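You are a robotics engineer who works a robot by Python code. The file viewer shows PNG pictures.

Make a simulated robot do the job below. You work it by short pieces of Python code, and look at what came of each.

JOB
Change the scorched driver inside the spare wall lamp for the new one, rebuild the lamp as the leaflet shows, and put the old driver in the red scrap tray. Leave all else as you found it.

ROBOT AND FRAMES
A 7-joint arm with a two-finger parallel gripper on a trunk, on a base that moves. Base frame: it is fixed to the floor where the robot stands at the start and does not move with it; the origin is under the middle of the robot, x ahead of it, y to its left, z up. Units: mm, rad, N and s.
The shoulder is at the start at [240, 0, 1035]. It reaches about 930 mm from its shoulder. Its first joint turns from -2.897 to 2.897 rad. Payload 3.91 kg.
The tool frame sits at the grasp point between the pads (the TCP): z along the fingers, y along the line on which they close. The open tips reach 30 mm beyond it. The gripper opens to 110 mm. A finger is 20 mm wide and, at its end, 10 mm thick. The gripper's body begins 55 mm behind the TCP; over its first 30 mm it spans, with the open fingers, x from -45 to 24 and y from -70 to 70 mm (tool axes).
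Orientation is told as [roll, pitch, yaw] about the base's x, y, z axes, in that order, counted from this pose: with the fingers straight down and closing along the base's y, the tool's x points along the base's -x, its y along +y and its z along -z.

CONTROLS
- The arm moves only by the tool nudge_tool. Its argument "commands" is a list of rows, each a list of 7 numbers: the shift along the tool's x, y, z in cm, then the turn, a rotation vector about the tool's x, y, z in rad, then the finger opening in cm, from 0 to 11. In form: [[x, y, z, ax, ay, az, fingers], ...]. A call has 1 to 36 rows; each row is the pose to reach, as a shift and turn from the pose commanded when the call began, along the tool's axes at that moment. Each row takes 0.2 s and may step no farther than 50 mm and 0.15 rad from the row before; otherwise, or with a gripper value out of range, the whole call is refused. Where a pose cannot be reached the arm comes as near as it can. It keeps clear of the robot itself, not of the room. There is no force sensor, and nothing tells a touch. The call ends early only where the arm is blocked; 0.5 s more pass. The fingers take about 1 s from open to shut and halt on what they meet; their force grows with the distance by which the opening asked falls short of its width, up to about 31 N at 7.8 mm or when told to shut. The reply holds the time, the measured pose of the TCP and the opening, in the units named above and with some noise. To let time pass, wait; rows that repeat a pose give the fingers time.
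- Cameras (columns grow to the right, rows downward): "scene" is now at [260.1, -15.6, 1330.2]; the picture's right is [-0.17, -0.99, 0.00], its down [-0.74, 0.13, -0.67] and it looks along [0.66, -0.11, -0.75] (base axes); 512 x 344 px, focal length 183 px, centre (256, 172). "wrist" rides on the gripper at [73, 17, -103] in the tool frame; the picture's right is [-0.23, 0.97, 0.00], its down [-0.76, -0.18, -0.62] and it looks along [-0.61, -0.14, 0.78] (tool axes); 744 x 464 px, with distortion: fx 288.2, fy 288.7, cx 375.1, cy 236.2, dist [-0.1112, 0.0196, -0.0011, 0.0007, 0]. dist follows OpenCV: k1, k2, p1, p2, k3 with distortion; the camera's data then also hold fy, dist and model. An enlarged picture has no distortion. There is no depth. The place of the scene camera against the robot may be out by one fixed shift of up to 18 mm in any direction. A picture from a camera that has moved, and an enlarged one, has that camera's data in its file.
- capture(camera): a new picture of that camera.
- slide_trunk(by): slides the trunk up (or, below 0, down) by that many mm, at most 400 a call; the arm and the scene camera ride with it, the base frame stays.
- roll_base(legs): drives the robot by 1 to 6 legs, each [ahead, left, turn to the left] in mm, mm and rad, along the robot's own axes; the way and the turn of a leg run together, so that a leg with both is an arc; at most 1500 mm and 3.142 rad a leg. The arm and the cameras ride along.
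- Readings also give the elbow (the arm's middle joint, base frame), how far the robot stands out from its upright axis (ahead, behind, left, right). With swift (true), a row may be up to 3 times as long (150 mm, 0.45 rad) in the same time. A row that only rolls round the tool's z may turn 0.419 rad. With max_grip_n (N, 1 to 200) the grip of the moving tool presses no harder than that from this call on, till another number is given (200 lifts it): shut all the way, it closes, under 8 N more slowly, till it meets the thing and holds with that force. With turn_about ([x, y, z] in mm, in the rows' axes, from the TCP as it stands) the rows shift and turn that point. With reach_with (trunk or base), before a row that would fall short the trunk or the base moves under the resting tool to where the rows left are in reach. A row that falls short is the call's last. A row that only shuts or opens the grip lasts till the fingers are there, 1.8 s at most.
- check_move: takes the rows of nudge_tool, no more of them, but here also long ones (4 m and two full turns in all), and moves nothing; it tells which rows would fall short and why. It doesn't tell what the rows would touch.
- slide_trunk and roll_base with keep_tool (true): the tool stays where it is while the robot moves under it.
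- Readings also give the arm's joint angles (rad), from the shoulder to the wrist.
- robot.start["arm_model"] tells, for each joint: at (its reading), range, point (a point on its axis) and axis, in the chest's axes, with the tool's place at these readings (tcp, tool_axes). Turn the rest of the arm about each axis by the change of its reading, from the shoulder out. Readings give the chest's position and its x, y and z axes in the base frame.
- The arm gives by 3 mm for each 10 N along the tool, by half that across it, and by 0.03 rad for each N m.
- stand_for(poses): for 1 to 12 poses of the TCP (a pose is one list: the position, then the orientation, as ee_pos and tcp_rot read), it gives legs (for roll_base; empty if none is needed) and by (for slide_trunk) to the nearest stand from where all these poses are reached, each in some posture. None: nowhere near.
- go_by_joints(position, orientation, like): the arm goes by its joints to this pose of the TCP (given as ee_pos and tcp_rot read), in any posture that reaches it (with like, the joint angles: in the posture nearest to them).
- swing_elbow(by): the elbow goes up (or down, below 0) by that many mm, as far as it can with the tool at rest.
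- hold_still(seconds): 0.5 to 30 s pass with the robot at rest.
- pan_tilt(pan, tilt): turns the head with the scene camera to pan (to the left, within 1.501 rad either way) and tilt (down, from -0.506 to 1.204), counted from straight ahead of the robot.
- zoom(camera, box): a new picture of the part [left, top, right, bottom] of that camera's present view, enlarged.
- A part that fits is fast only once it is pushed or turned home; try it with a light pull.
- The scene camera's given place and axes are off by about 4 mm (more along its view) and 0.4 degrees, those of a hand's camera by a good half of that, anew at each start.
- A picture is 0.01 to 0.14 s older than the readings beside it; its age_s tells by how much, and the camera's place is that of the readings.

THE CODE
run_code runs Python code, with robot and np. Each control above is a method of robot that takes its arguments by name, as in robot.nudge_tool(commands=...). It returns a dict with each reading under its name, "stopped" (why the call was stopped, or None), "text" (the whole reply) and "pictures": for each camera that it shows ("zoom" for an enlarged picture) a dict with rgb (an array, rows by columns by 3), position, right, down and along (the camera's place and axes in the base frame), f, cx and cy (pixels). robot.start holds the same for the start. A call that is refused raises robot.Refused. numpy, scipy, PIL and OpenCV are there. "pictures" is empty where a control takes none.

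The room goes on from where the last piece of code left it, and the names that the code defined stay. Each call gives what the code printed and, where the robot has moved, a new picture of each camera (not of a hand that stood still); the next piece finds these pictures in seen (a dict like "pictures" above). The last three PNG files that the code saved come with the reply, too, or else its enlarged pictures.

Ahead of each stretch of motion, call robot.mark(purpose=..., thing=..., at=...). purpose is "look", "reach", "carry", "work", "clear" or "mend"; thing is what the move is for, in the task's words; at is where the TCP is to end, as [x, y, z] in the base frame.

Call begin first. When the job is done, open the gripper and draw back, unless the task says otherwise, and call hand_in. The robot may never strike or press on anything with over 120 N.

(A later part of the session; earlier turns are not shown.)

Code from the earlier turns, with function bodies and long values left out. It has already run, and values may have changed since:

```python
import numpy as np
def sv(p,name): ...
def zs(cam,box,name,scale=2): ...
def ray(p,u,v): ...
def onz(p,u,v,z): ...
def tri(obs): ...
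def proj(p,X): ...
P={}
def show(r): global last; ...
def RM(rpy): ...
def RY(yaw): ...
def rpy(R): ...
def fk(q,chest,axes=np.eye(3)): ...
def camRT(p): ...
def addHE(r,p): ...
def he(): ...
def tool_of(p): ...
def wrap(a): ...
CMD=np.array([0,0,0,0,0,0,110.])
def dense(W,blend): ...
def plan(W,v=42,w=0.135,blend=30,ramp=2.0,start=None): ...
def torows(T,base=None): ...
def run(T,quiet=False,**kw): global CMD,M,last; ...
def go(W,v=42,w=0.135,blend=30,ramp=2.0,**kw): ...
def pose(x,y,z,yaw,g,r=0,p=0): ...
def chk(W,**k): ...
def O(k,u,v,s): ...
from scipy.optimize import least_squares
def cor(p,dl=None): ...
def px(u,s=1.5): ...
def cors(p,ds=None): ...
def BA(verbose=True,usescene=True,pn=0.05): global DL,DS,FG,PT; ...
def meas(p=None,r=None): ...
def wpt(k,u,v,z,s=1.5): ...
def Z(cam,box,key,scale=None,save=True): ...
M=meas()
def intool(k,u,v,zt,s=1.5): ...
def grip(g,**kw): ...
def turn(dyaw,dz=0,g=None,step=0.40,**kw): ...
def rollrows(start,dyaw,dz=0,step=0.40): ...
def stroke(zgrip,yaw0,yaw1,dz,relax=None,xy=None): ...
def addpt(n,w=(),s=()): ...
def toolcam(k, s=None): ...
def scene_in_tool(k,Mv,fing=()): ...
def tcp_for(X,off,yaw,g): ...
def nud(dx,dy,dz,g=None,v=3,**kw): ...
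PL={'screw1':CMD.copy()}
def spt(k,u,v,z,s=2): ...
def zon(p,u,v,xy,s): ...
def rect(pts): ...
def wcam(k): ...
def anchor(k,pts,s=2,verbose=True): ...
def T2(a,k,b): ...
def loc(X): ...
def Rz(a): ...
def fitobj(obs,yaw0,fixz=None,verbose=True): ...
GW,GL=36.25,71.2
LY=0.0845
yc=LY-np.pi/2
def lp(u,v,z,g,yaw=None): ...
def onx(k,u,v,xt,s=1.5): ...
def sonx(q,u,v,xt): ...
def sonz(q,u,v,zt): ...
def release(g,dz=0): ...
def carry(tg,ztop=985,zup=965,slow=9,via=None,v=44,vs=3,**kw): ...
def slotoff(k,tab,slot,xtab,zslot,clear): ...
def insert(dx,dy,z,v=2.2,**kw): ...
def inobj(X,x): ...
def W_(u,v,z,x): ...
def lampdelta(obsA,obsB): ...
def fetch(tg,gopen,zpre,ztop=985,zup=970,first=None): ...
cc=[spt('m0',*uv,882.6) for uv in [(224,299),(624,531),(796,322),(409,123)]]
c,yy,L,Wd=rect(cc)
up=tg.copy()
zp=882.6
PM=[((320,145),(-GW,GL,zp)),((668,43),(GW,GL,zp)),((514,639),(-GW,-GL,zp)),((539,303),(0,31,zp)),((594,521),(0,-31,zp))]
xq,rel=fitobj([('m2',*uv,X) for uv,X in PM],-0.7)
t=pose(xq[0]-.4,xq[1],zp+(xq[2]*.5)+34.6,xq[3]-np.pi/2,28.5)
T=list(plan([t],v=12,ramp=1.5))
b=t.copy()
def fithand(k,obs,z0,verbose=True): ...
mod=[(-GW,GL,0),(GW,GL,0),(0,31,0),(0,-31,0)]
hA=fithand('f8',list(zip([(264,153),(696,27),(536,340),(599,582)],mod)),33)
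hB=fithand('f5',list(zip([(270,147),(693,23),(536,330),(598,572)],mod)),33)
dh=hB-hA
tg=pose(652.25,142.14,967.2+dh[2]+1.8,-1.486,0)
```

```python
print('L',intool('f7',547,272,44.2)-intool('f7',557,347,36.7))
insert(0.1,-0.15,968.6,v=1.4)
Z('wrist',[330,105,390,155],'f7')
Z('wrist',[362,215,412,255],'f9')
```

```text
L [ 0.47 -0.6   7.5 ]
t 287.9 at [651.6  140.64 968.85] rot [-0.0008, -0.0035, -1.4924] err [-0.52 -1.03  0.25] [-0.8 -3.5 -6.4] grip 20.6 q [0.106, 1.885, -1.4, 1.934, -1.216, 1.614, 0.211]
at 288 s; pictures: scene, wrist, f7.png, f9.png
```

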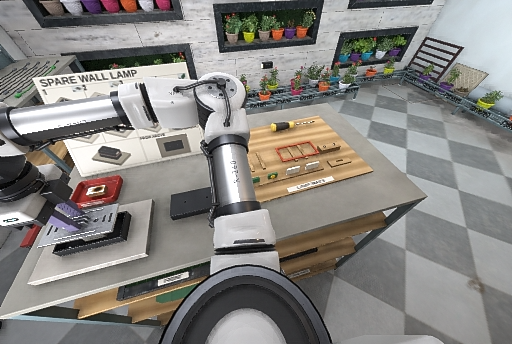

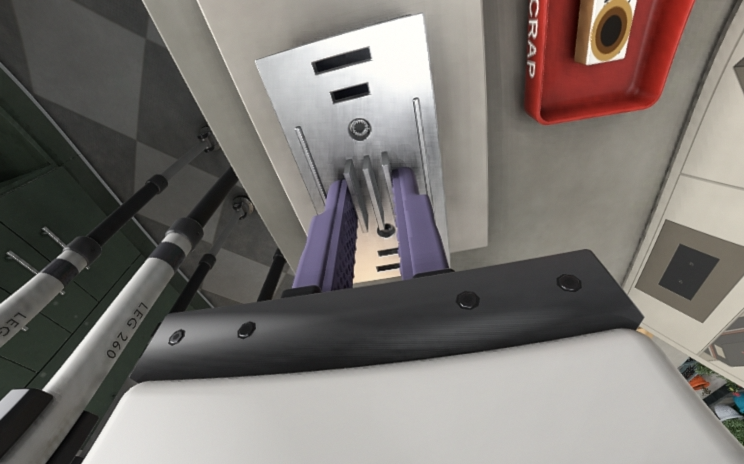

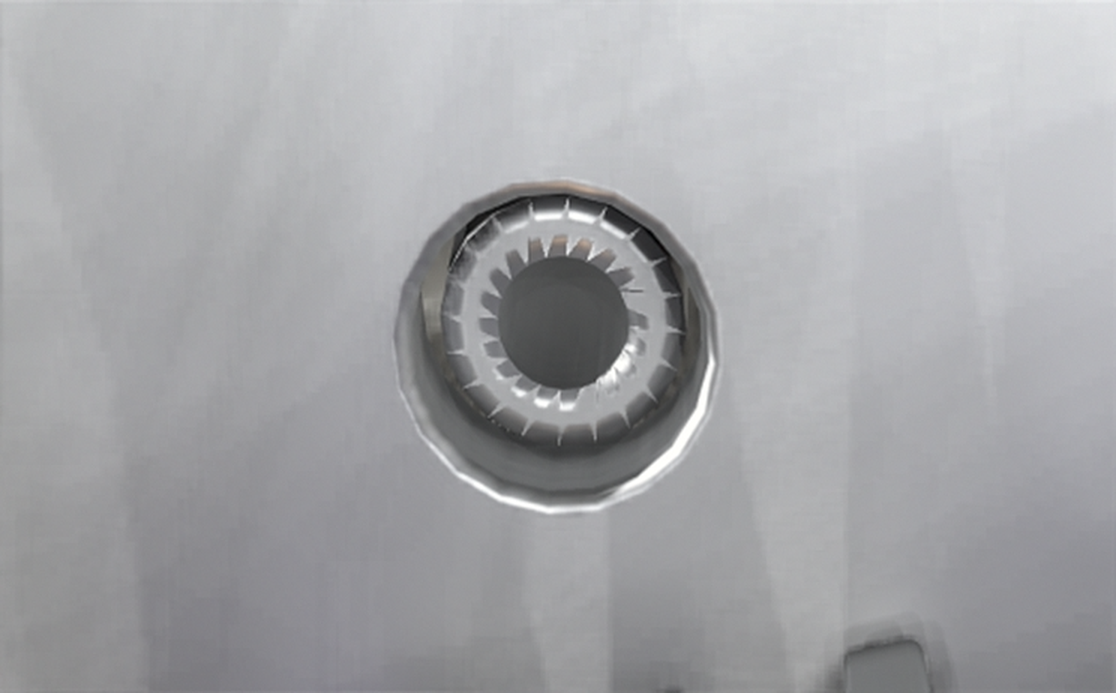

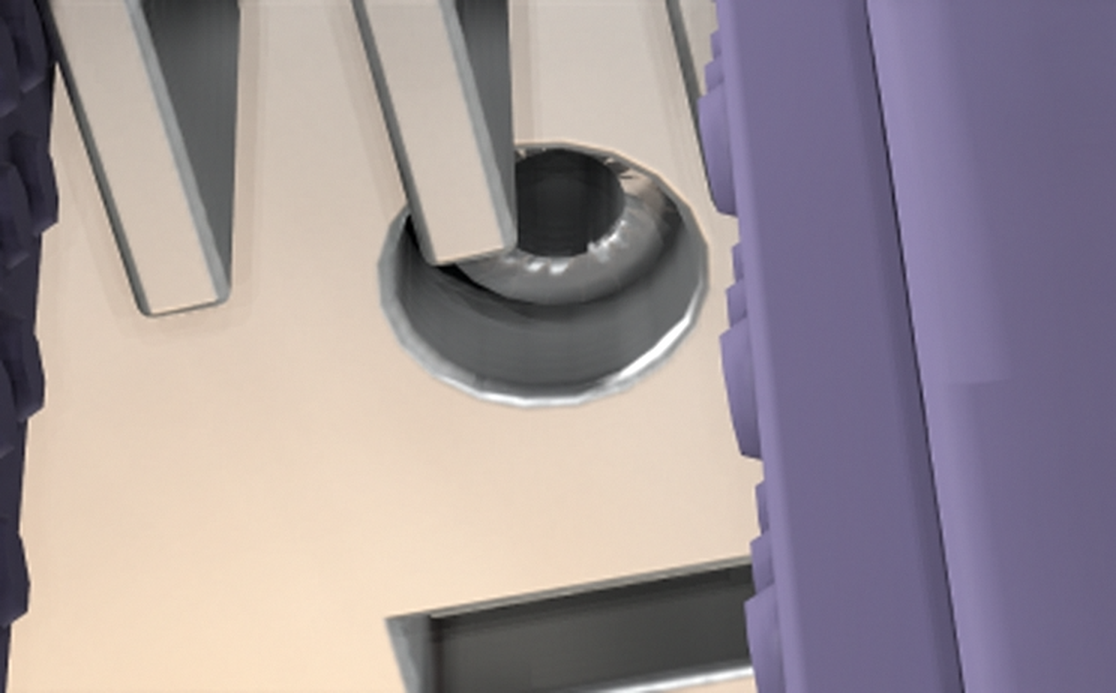

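```python
t=CMD.copy(); t[:3]+=RY(t[5])@np.array([-0.1,0.2,0]); t[5]+=0.004; t[2]=942.5; t2=t.copy(); t2[2]=937.3
run(list(plan([t],v=5.5,ramp=0))+list(plan([t2],v=2.5,ramp=0,start=t)))
Z('wrist',[240,10,500,280],'f8')
Z('scene',[45,195,135,255],'a')
```

```text
t 289.8 at [653.49 141.26 938.03] rot [-0.0002, -0.0019, -1.4812] err [ 1.16 -0.32  0.73] [-0.2 -1.9  0.8] grip 20.6 q [0.105, 1.85, -1.454, 1.962, -1.267, 1.571, 0.215]
at 290 s; pictures: scene, wrist, f8.png, a.png
```

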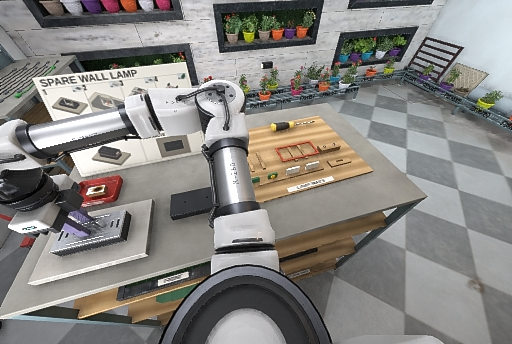

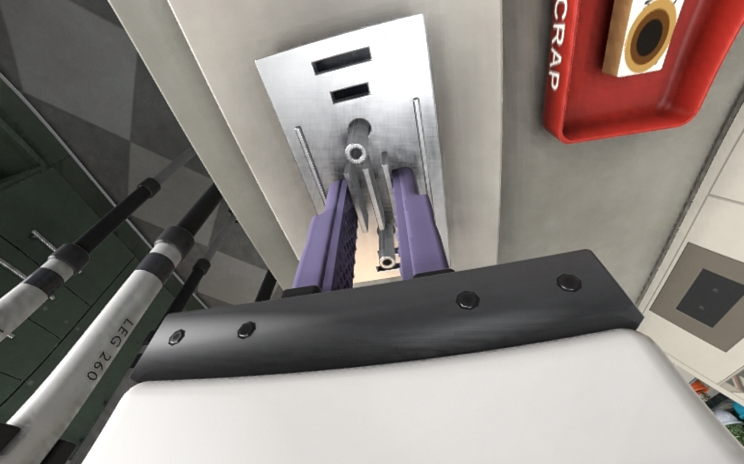

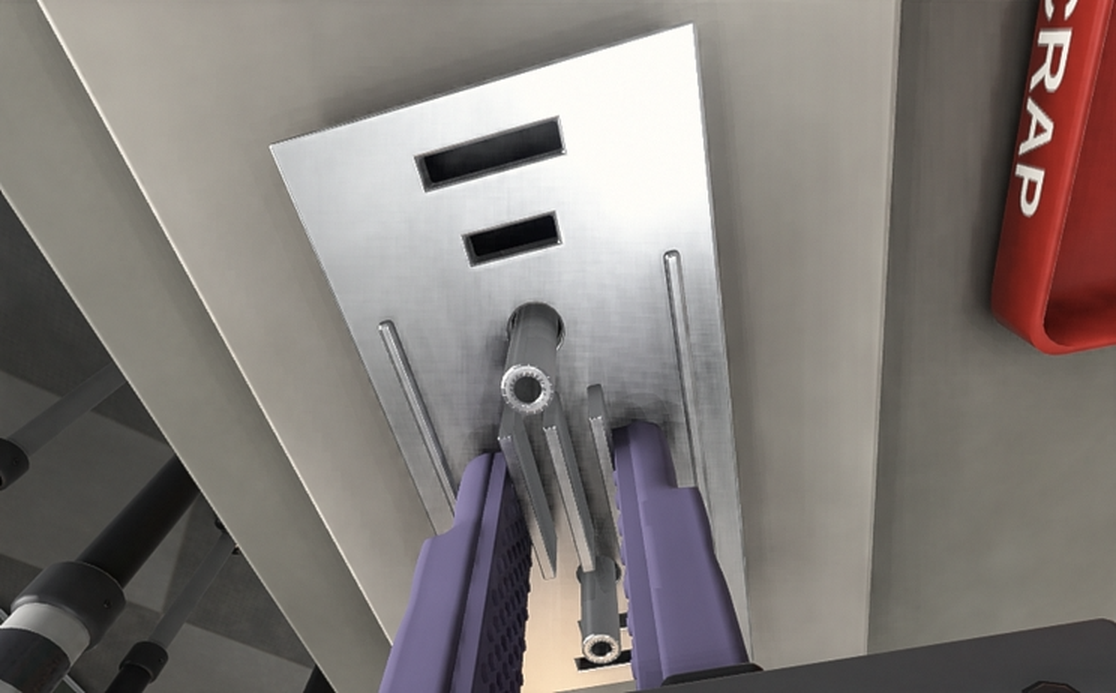

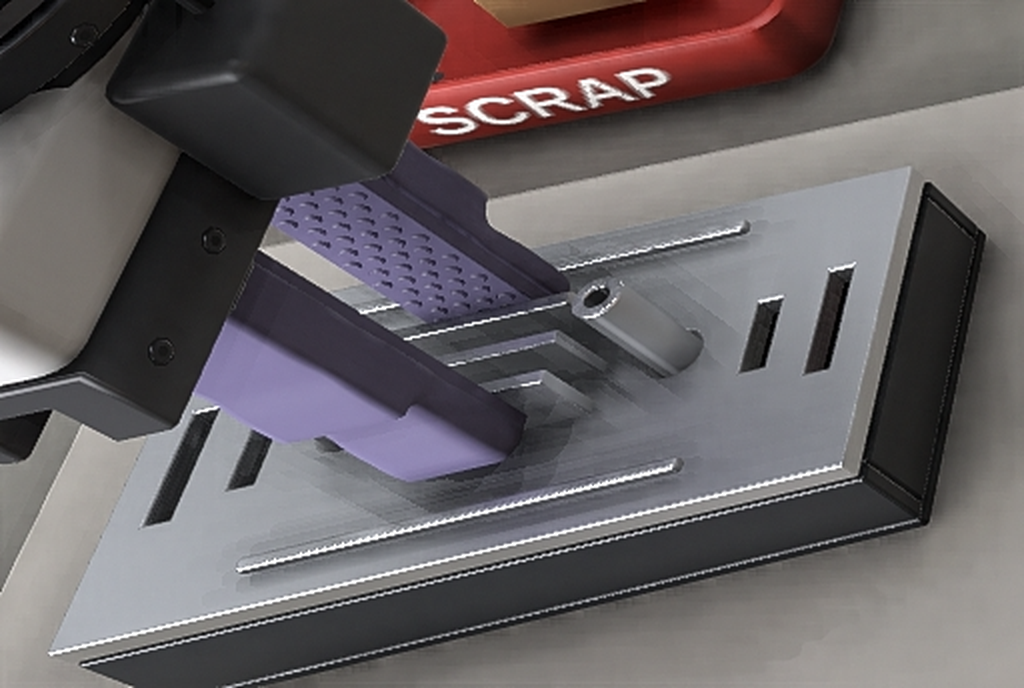

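```python
a=CMD.copy(); a[:3]+=RY(a[5])@np.array([-0.5,-0.1,0]); a[2]+=0.2; b=a.copy(); b[6]=28
run([a,a,b])
robot.mark(purpose='clear',thing='carrier plate of the lamp',at=[652.3,141,985])
t=CMD.copy(); t[2]=962; go([t],v=14,ramp=1.5)
Z('wrist',[240,10,500,280],'f10')
```

```text
t 290.9 at [653.08 140.82 936.75] rot [0.0002, -0.0009, -1.4832] err [ 0.81 -0.25 -0.75] [ 0.2 -0.9 -1.2] grip 28.3 q [0.106, 1.85, -1.454, 1.965, -1.269, 1.571, 0.215]
t 292.0 at [651.54 140.31 962.76] rot [0.001, -0.0039, -1.4816] err [-0.73 -0.76  0.76] [ 1.  -3.9  0.4] grip 28.3 q [0.106, 1.88, -1.412, 1.943, -1.225, 1.604, 0.206]
at 292 s; pictures: scene, wrist, f10.png
```

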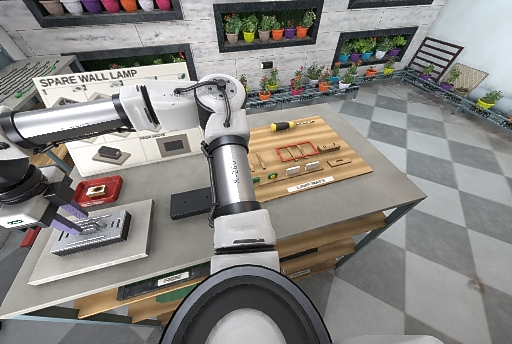

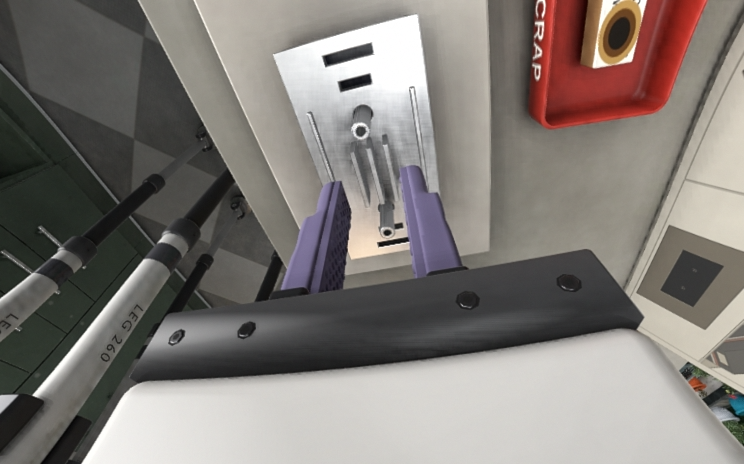

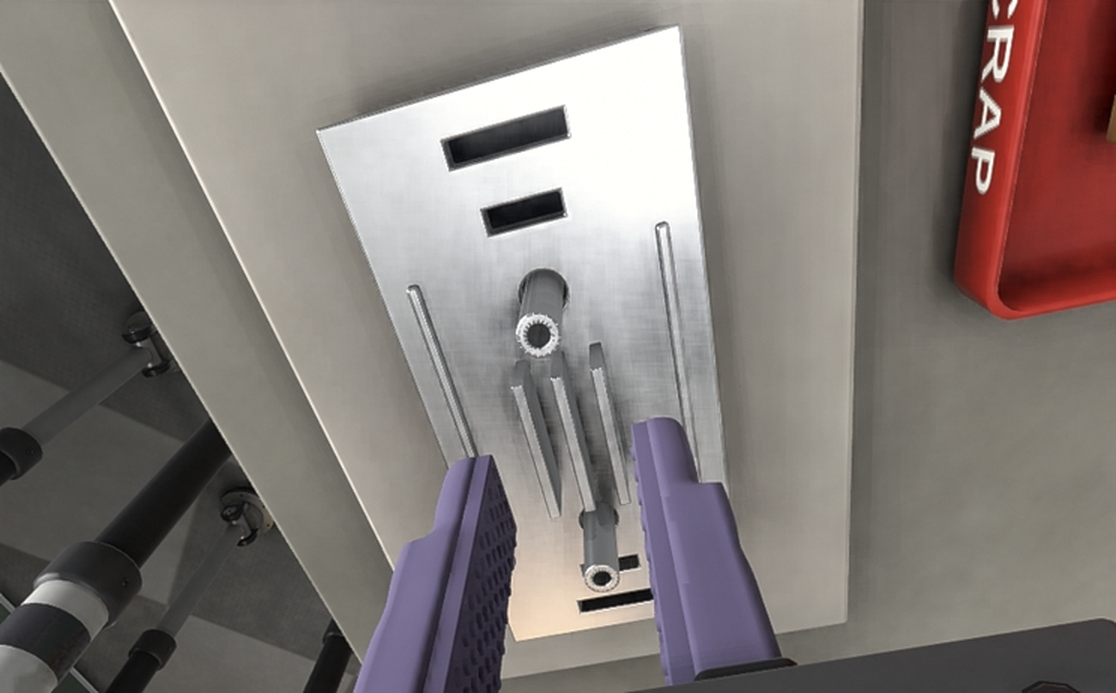

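```python
xp,rel=fitobj([('f10',317,130,(-GW,GL,902.3)),('f10',679,26,(GW,GL,902.3)),('f10',517,641,(-GW,-GL,902.3)),('f10',538,335,(0,31,928.4)),('f10',602,578,(0,-31,928.4))],LY)
cc=[wpt('k1',*uv,886.0) for uv in [(398,346),(417,393),(704,335),(694,279)]]; print(np.mean(cc,0),PL['brdR'])
def pick(tg,gopen,ztop=985,zup=965,slow=22,force=None):
    b=CMD.copy(); b[2]=max(ztop,b[2]); t=tg.copy(); t[6]=gopen; up=t.copy(); up[2]=zup; pre=t.copy(); pre[2]+=slow
    T=list(plan([b,up,pre],v=44,blend=[20,30],ramp=2.2))+list(plan([t],v=9,ramp=0,start=pre)); c=t.copy(); c[6]=0
    return run(T+[t,c],**({'max_grip_n':force} if force else {}))
tg=PL['brdR'].copy(); tg[2]=903.2; tg[0]-=.2
robot.mark(purpose='reach',thing='right LED board of the lamp',at=tg[:3].tolist())
pick(tg,43)
Z('wrist',[290,120,460,250],'k1')
```

```text
thing [652.82 140.06  -0.32] 0.0897 tcp in thing [ -1.26   0.36 963.07] -1.5713 max res mm 0.63
[ 759.72 -338.02  886.  ] [ 759.59 -336.79  901.5     0.      0.     -3.01   42.  ]
t 297.0 at [ 759.67 -337.6   902.72] rot [-0.0017, -0.0022, -3.0054] err [ 0.28 -0.81 -0.48] [-1.7 -2.2  2.2] grip 31.0 q [1.41, 1.702, -1.422, 2.143, -1.379, 1.623, 0.611]
at 297 s; pictures: scene, wrist, k1.png
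```

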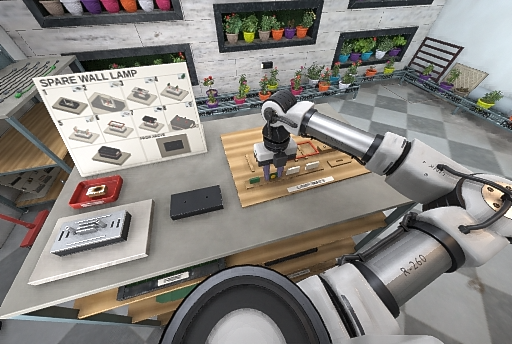

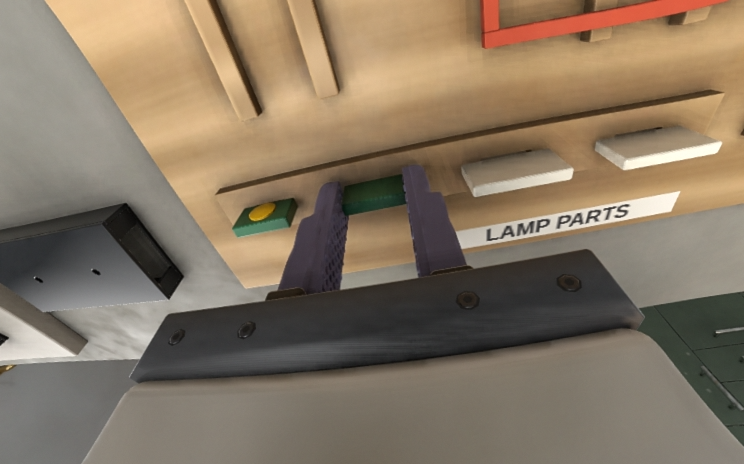

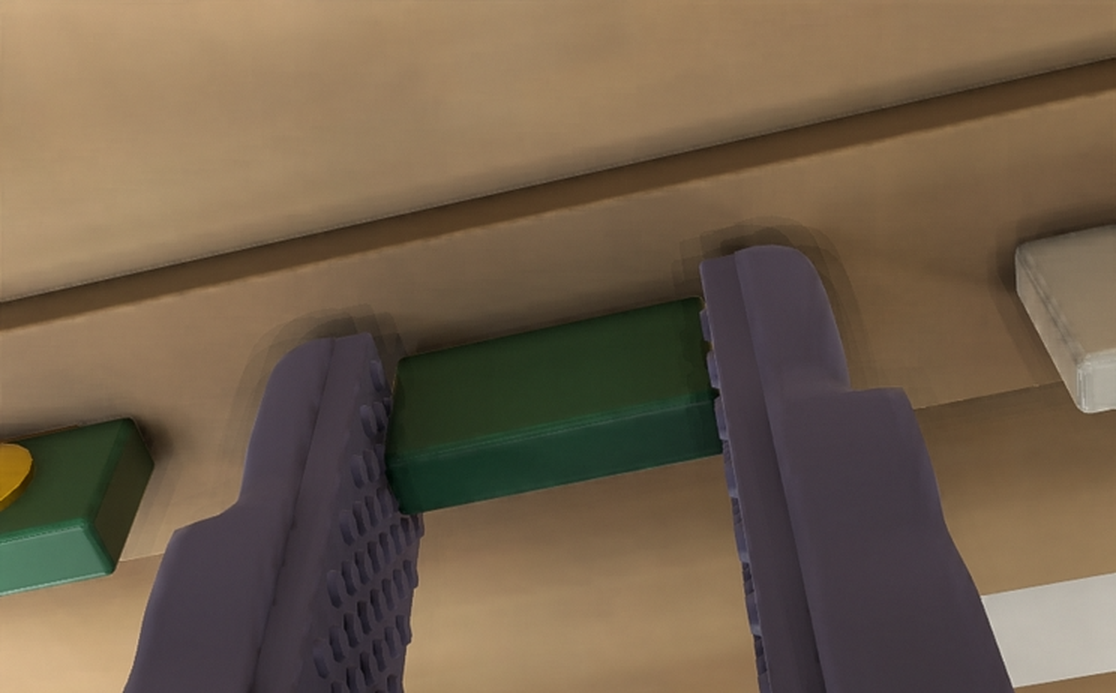

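```python
def lift_carry(tg,dz=13,ztop=985,zup=985,slow=9,v=44):
    a=CMD.copy(); a[2]+=dz; T=list(plan([a],v=5,ramp=0))
    b=a.copy(); b[2]=ztop; up=tg.copy(); up[2]=zup; pre=tg.copy(); pre[2]+=slow
    T+=list(plan([b,up,pre],v=v,blend=[30,18],ramp=2.2,start=a))+list(plan([tg],v=3,ramp=0,start=pre))
    return run(T)
tg=pose(656.8,93.2,945.6,yc+0.003,0)
robot.mark(purpose='carry',thing='right LED board of the lamp',at=[656.8,93.2,938])
lift_carry(tg,zup=995)
Z('wrist',[290,120,460,250],'k2')
Z('wrist',[345,160,405,200],'k3')
Z('scene',[85,205,135,245],'a')
```

```text
t 301.7 at [657.05  93.1  945.68] rot [-0.0022, 0.0031, -1.4812] err [ 0.25 -0.1   0.08] [-2.2  3.1  2.1] grip 31.0 q [0.253, 1.847, -1.398, 2.073, -1.246, 1.581, 0.188]
at 302 s; pictures: scene, wrist, k2.png, k3.png, a.png
```

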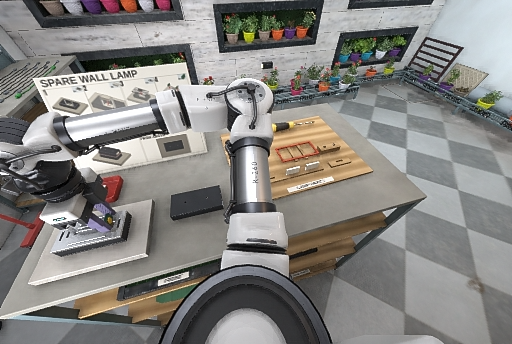

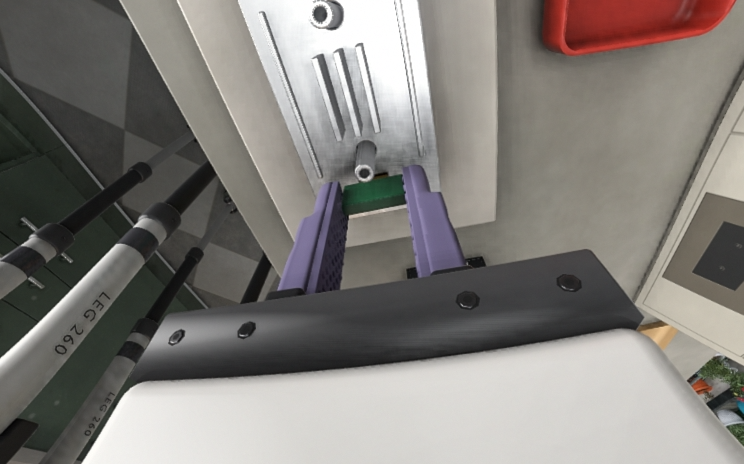

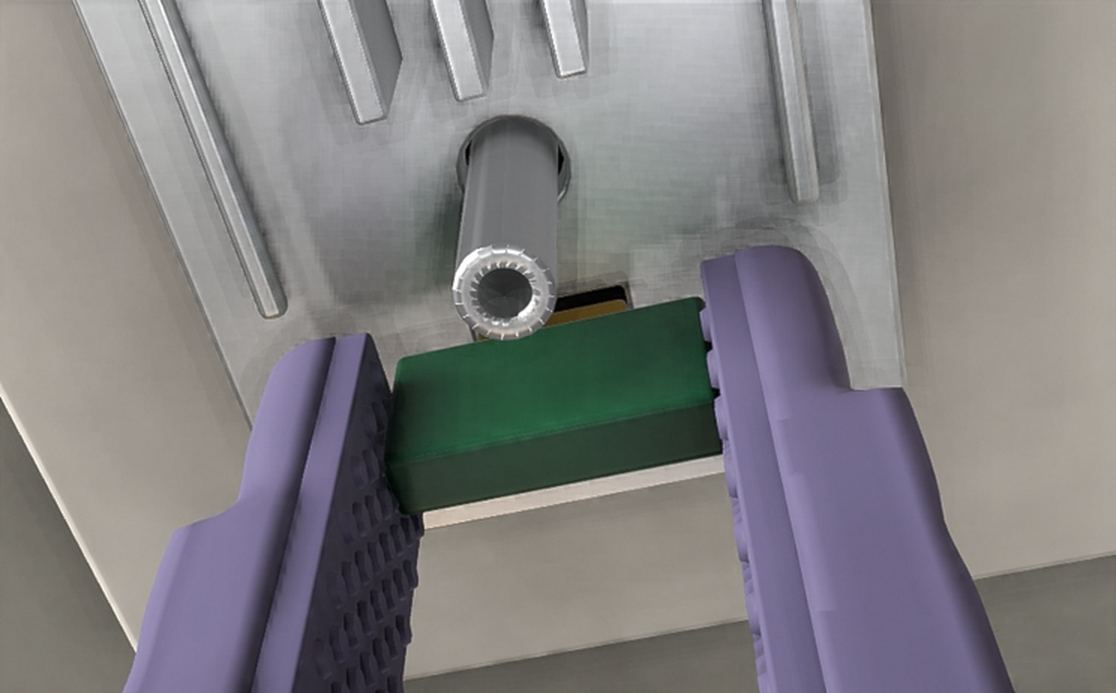

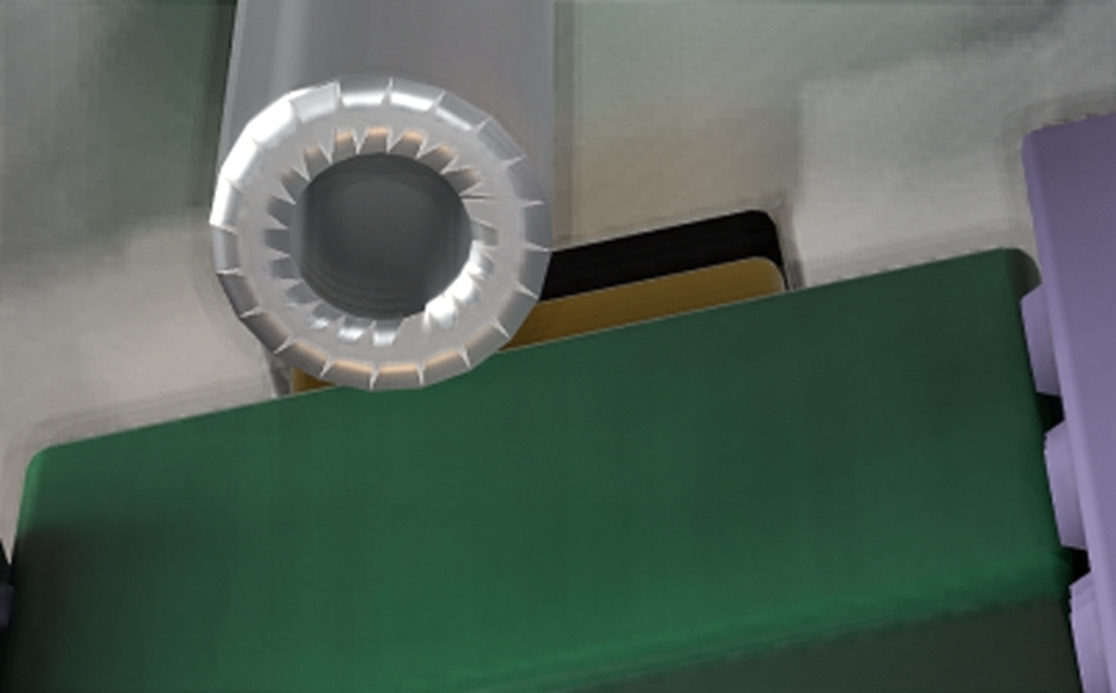

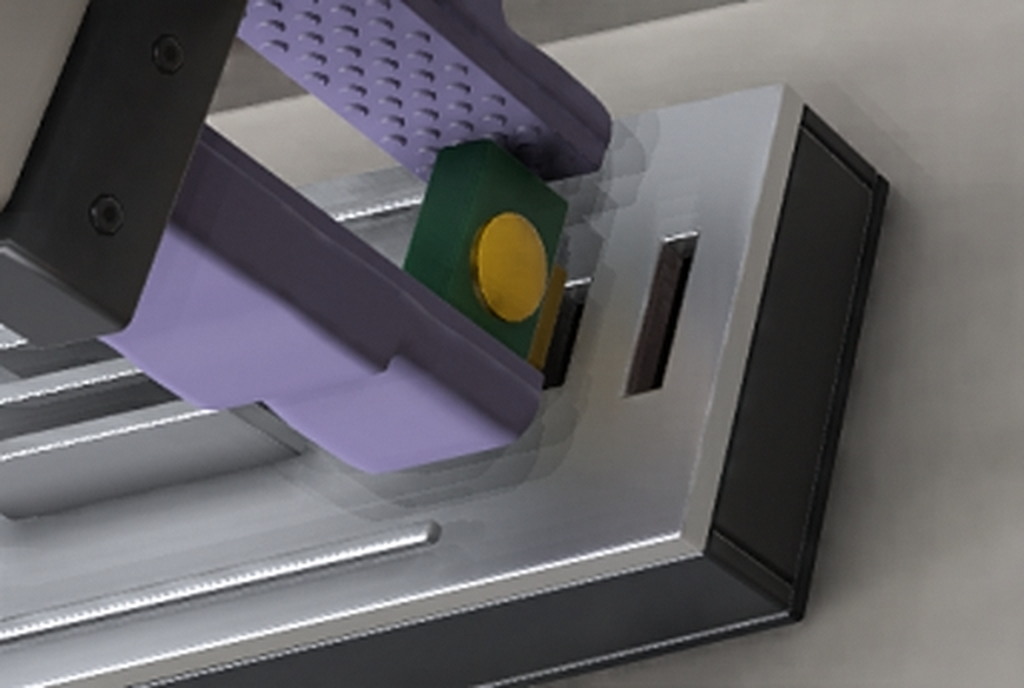

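```python
tb=onx('k3',775,253,2.1); print(tb, onx('k3',292,365,2.1))
zr=M[2]-902.3
print(intool('k3',785,192,zr),intool('k3',768,206,zr+0.6),intool('k3',262,347,zr))
# when it came out
zr=P['eR3']['M'][2]-902.3; print('eR3',onx('eR3',628,312,1.6),intool('eR3',635,262,zr),intool('eR3',628,269,zr+.6))
```

```text
[ 2.1   8.36 41.85] [ 2.1  -7.47 41.11]
[ 3.35  8.99 43.38] [ 2.71  8.32 43.98] [ 1.82 -8.66 43.38]
eR3 [ 1.6   8.51 39.61] [ 3.44  9.9  46.96] [ 2.54  8.98 47.56]
at 302 s; pictures: none, as the robot has not moved
```

```python
insert(0.2,-0.25,937.4,v=1.8)
Z('wrist',[280,60,470,230],'k3')
Z('scene',[85,205,135,245],'a')
```

```text
t 303.2 at [657.1   93.18 937.14] rot [-0.0015, 0.0039, -1.4808] err [ 0.57 -0.19 -0.26] [-1.5  3.9  2.5] grip 31.0 q [0.251, 1.838, -1.414, 2.082, -1.262, 1.569, 0.192]
at 303 s; pictures: scene, wrist, k3.png, a.png
```

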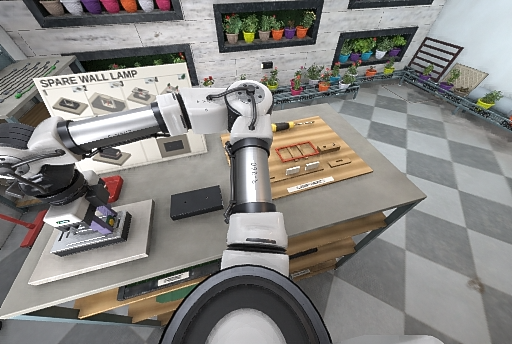

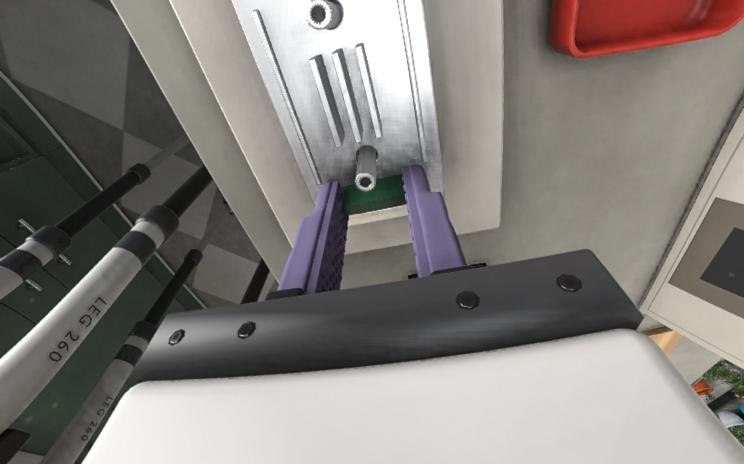

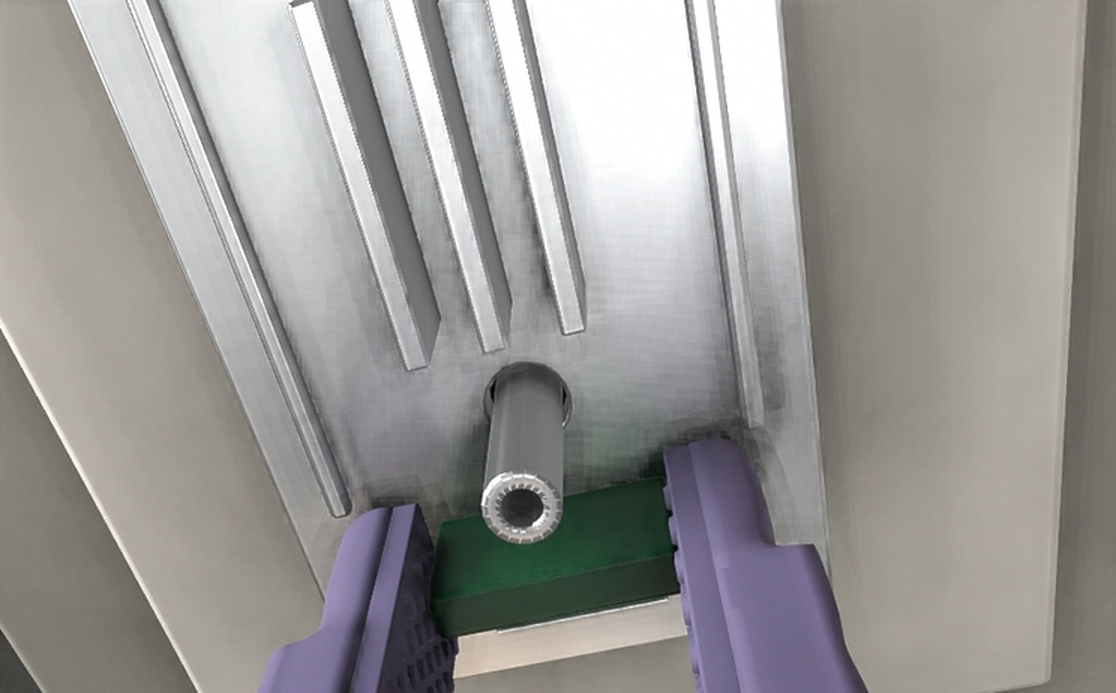

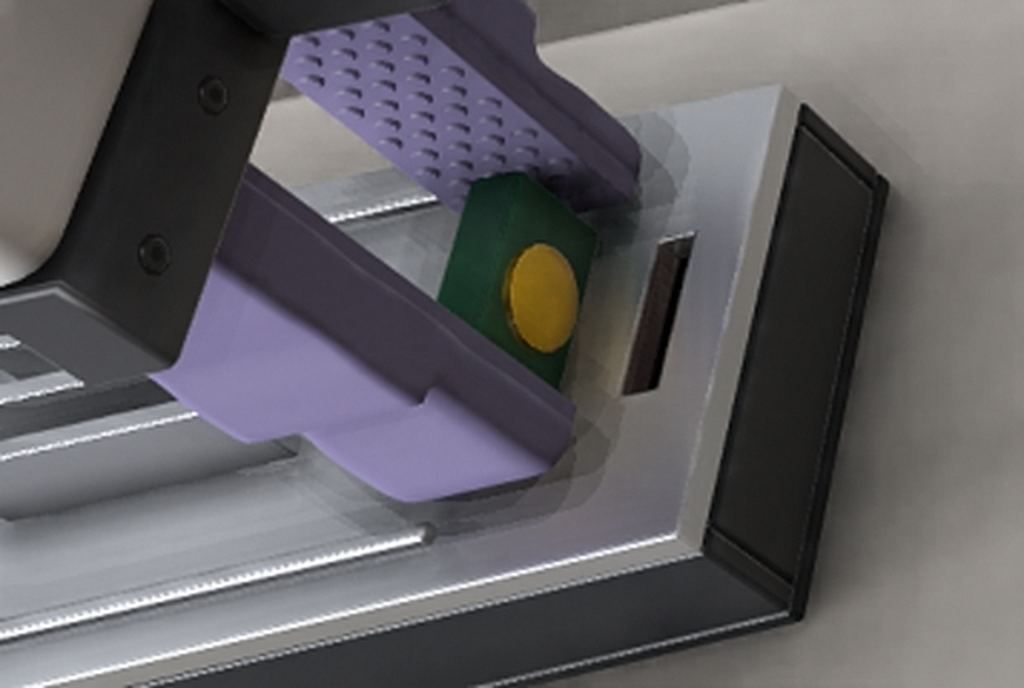

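```python
def seat_release(g,press=2.0,dx=0,dy=0):
    a=CMD.copy(); a[:3]+=RY(a[5])@np.array([dx,dy,0]); b=a.copy(); b[2]-=press; c=a.copy(); c[6]=g
    run([a,b,b]); r=run([a,c],quiet=True); print('opening',r['grip_width']); return r['grip_width']
g=seat_release(41,2.2,dx=-0.3)
assert g>40
robot.mark(purpose='clear',thing='right LED board of the lamp',at=[656.5,93,965])
t=CMD.copy(); t[2]=962; go([t],v=14,ramp=1.5,quiet=True)
Z('wrist',[280,60,470,230],'k3')
```

```text
t 303.9 at [657.03  92.45 937.58] rot [-0.0002, 0.0051, -1.4816] err [ 0.47 -0.63  2.38] [-0.2  5.1  1.7] grip 31.0 q [0.253, 1.838, -1.414, 2.086, -1.264, 1.567, 0.192]
opening 40.8
at 306 s; pictures: scene, wrist, k3.png
```

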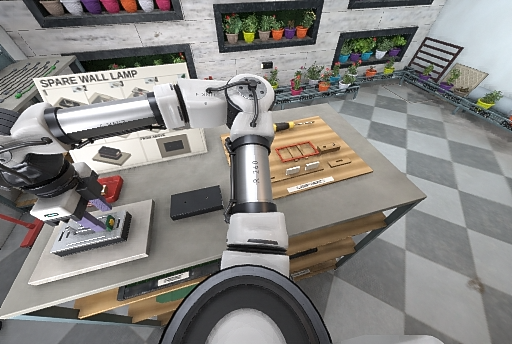

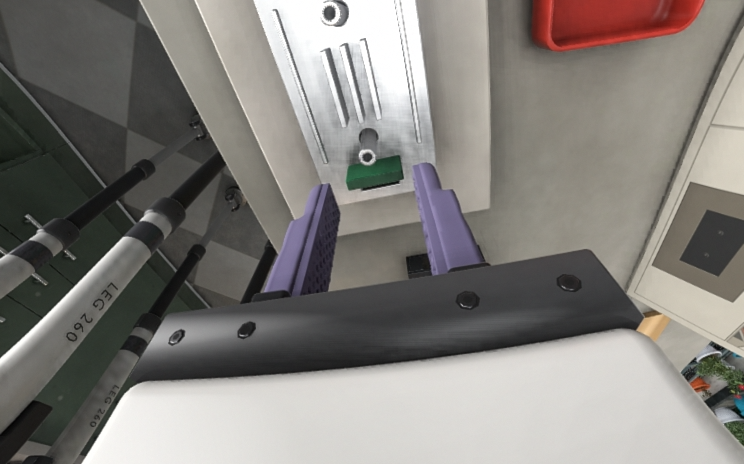

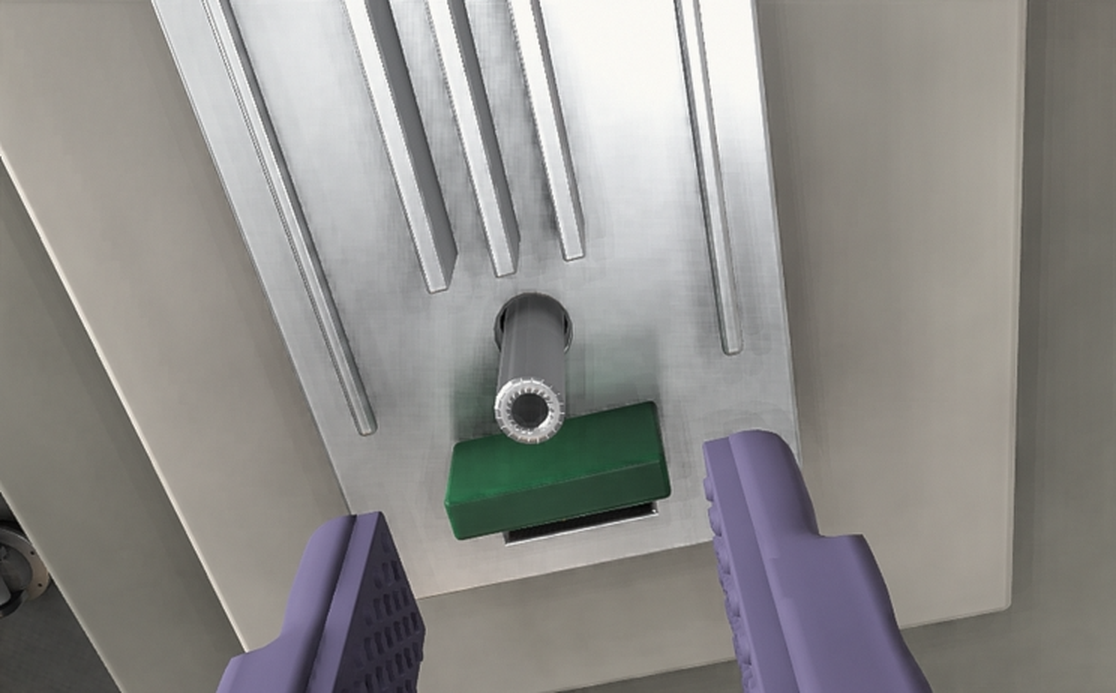

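```python
tg=PL['brdL'].copy(); tg[2]=903.2; tg[0]+=.5
robot.mark(purpose='reach',thing='left LED board of the lamp',at=tg[:3].tolist())
pick(tg,43)
Z('wrist',[290,120,460,250],'k1')
```

```text
t 311.2 at [ 751.38 -277.89  903.31] rot [-0.0015, -0.001, -3.0078] err [ 0.44 -0.28  0.11] [-1.5 -1.  -0.2] grip 31.1 q [1.314, 1.761, -1.436, 2.22, -1.339, 1.56, 0.782]
at 311 s; pictures: scene, wrist, k1.png
```

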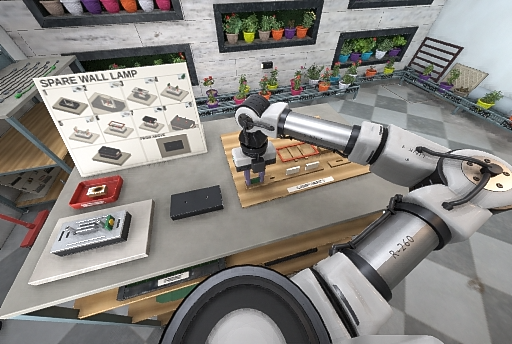

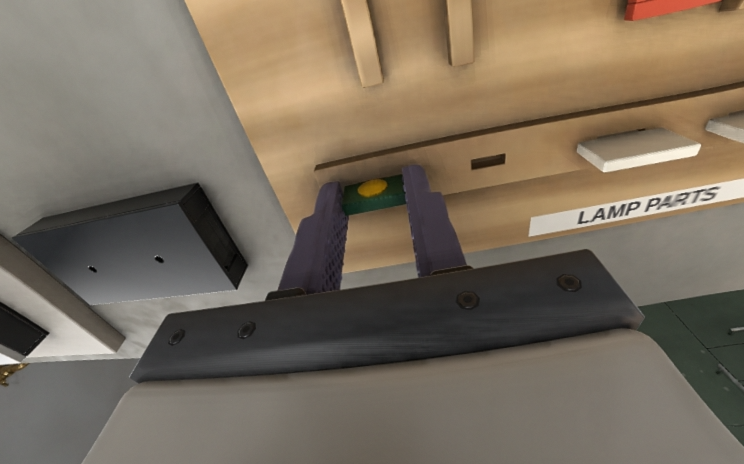

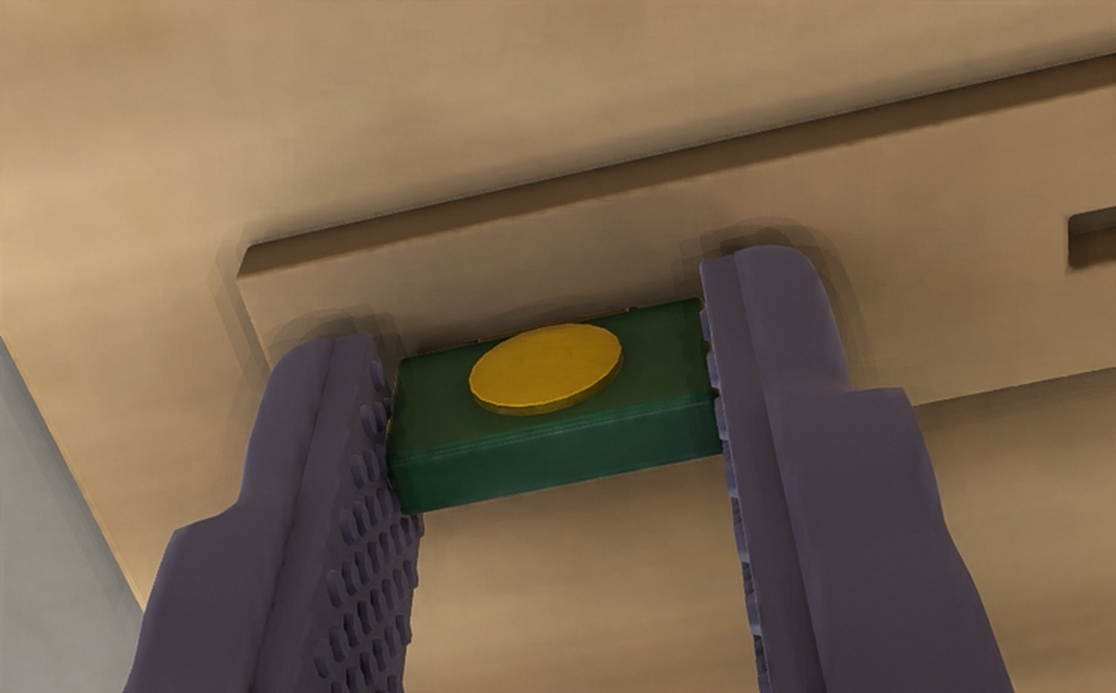

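```python
tg=pose(648.3,189.0,945.6,yc+0.003,0)
robot.mark(purpose='carry',thing='left LED board of the lamp',at=[648.3,189,938])
lift_carry(tg,ztop=992,zup=1000)
Z('wrist',[345,160,405,200],'k3')
```

```text
t 315.9 at [648.88 187.95 944.9 ] rot [-0.0003, 0.0018, -1.4867] err [ 0.58 -1.05 -0.7 ] [-0.3  1.8 -3.4] grip 31.1 q [-0.033, 1.829, -1.459, 1.831, -1.293, 1.609, 0.229]
at 316 s; pictures: scene, wrist, k3.png
```

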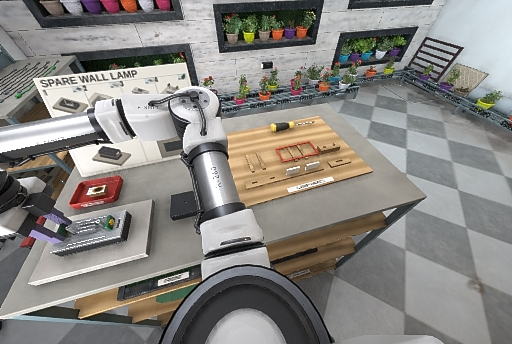

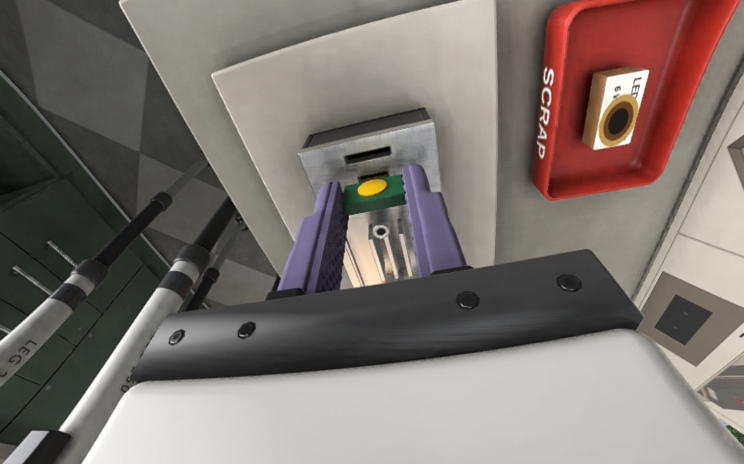

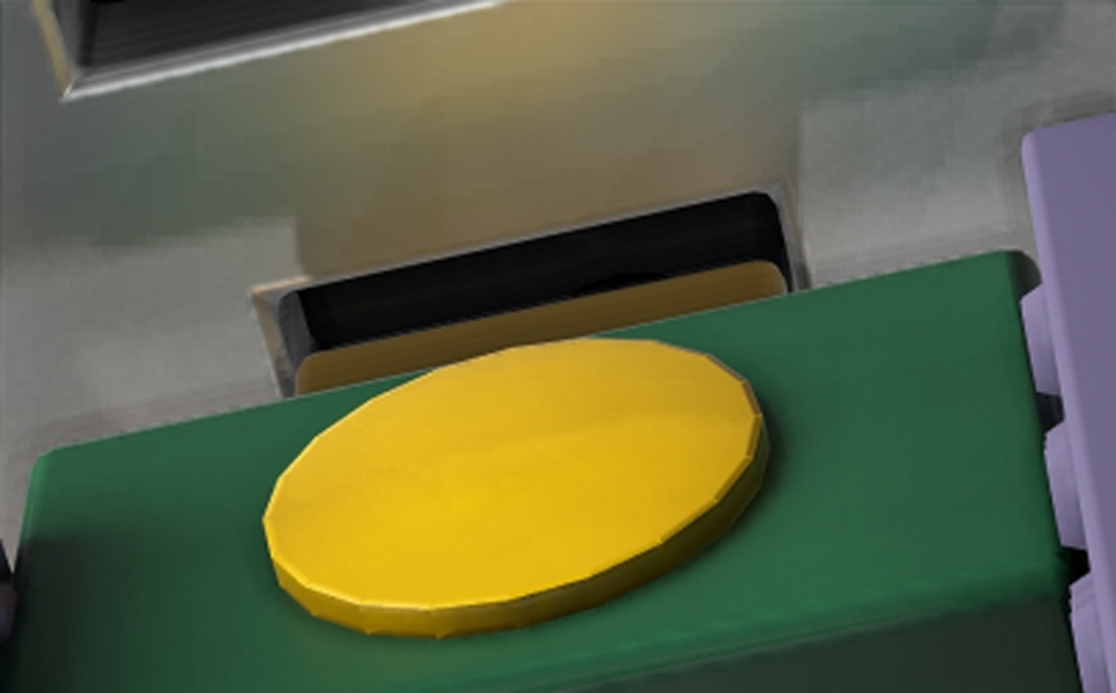

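```python
d=slotoff('k3',[(296,357),(779,257)],[(250,288),(790,176)],2.1,902.0,0.85)
nud(d[0]*.65,d[1]*.6,-0.5,v=2.5)
Z('wrist',[345,160,405,200],'k3')
```

```text
tab [[2.1, -7.33, 41.65], [2.1, 8.51, 41.57]] slot [[4.19, -8.36, 42.9], [4.11, 9.31, 42.9]] move [ 1.2  -0.11  1.29] slot slope -0.0045
t 316.2 at [648.73 187.97 945.09] rot [-0.0004, 0.0021, -1.4866] err [ 0.57 -1.8  -0.01] [-0.4  2.1 -3.3] grip 31.1 q [-0.033, 1.829, -1.457, 1.831, -1.293, 1.609, 0.229]
at 316 s; pictures: scene, wrist, k3.png
```

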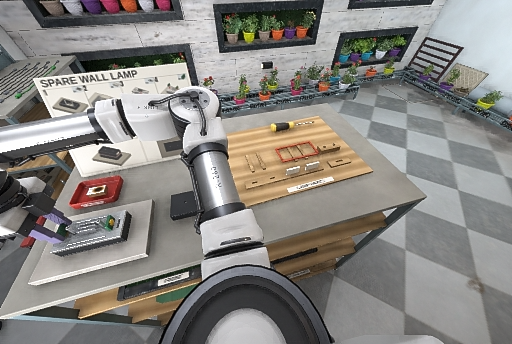

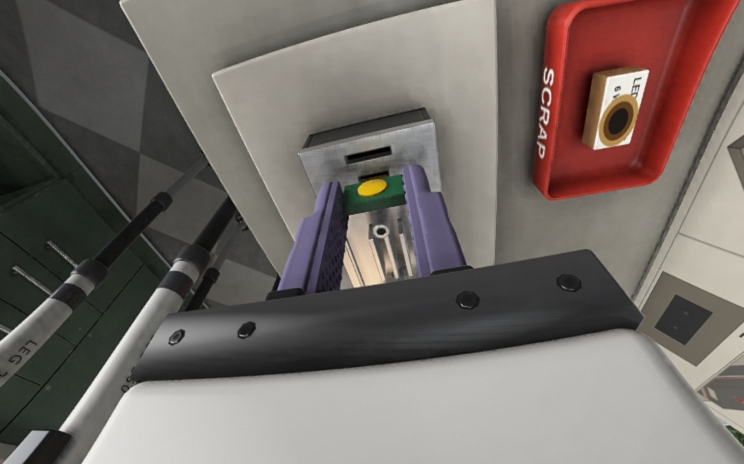

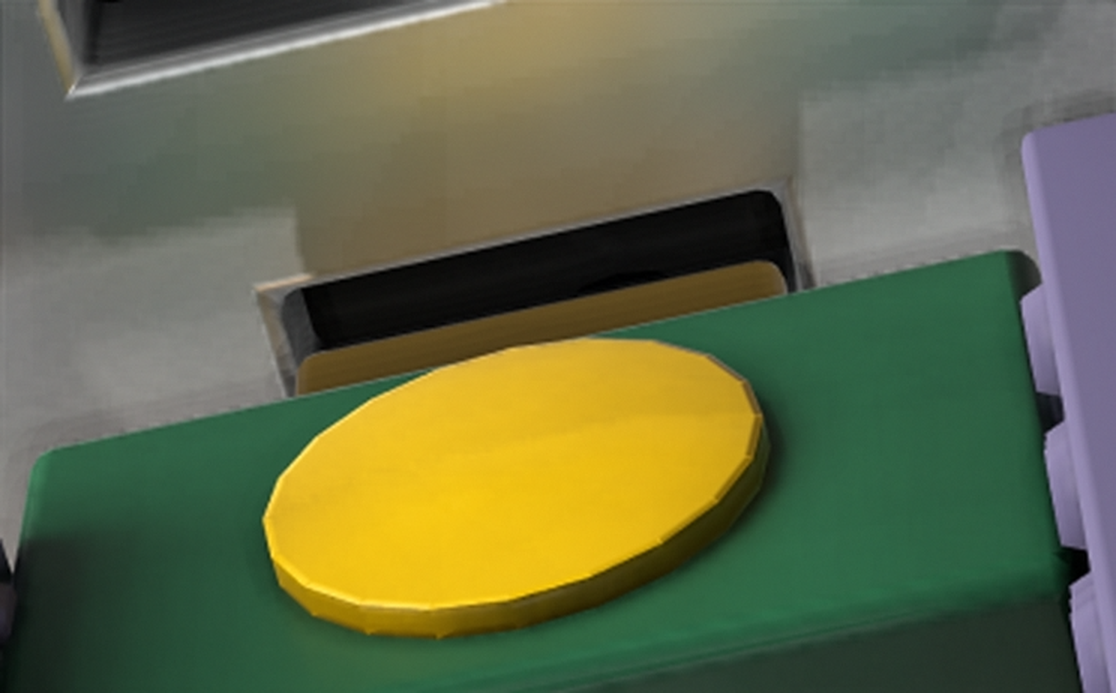

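```python
run([CMD.copy(),CMD.copy()])
Z('wrist',[345,160,405,200],'k3')
```

```text
t 316.7 at [648.83 187.98 945.19] rot [-0.0004, 0.0021, -1.4867] err [ 0.66 -1.79  0.09] [-0.4  2.1 -3.4] grip 31.1 q [-0.033, 1.829, -1.457, 1.831, -1.292, 1.609, 0.229]
at 317 s; pictures: scene, wrist, k3.png
```

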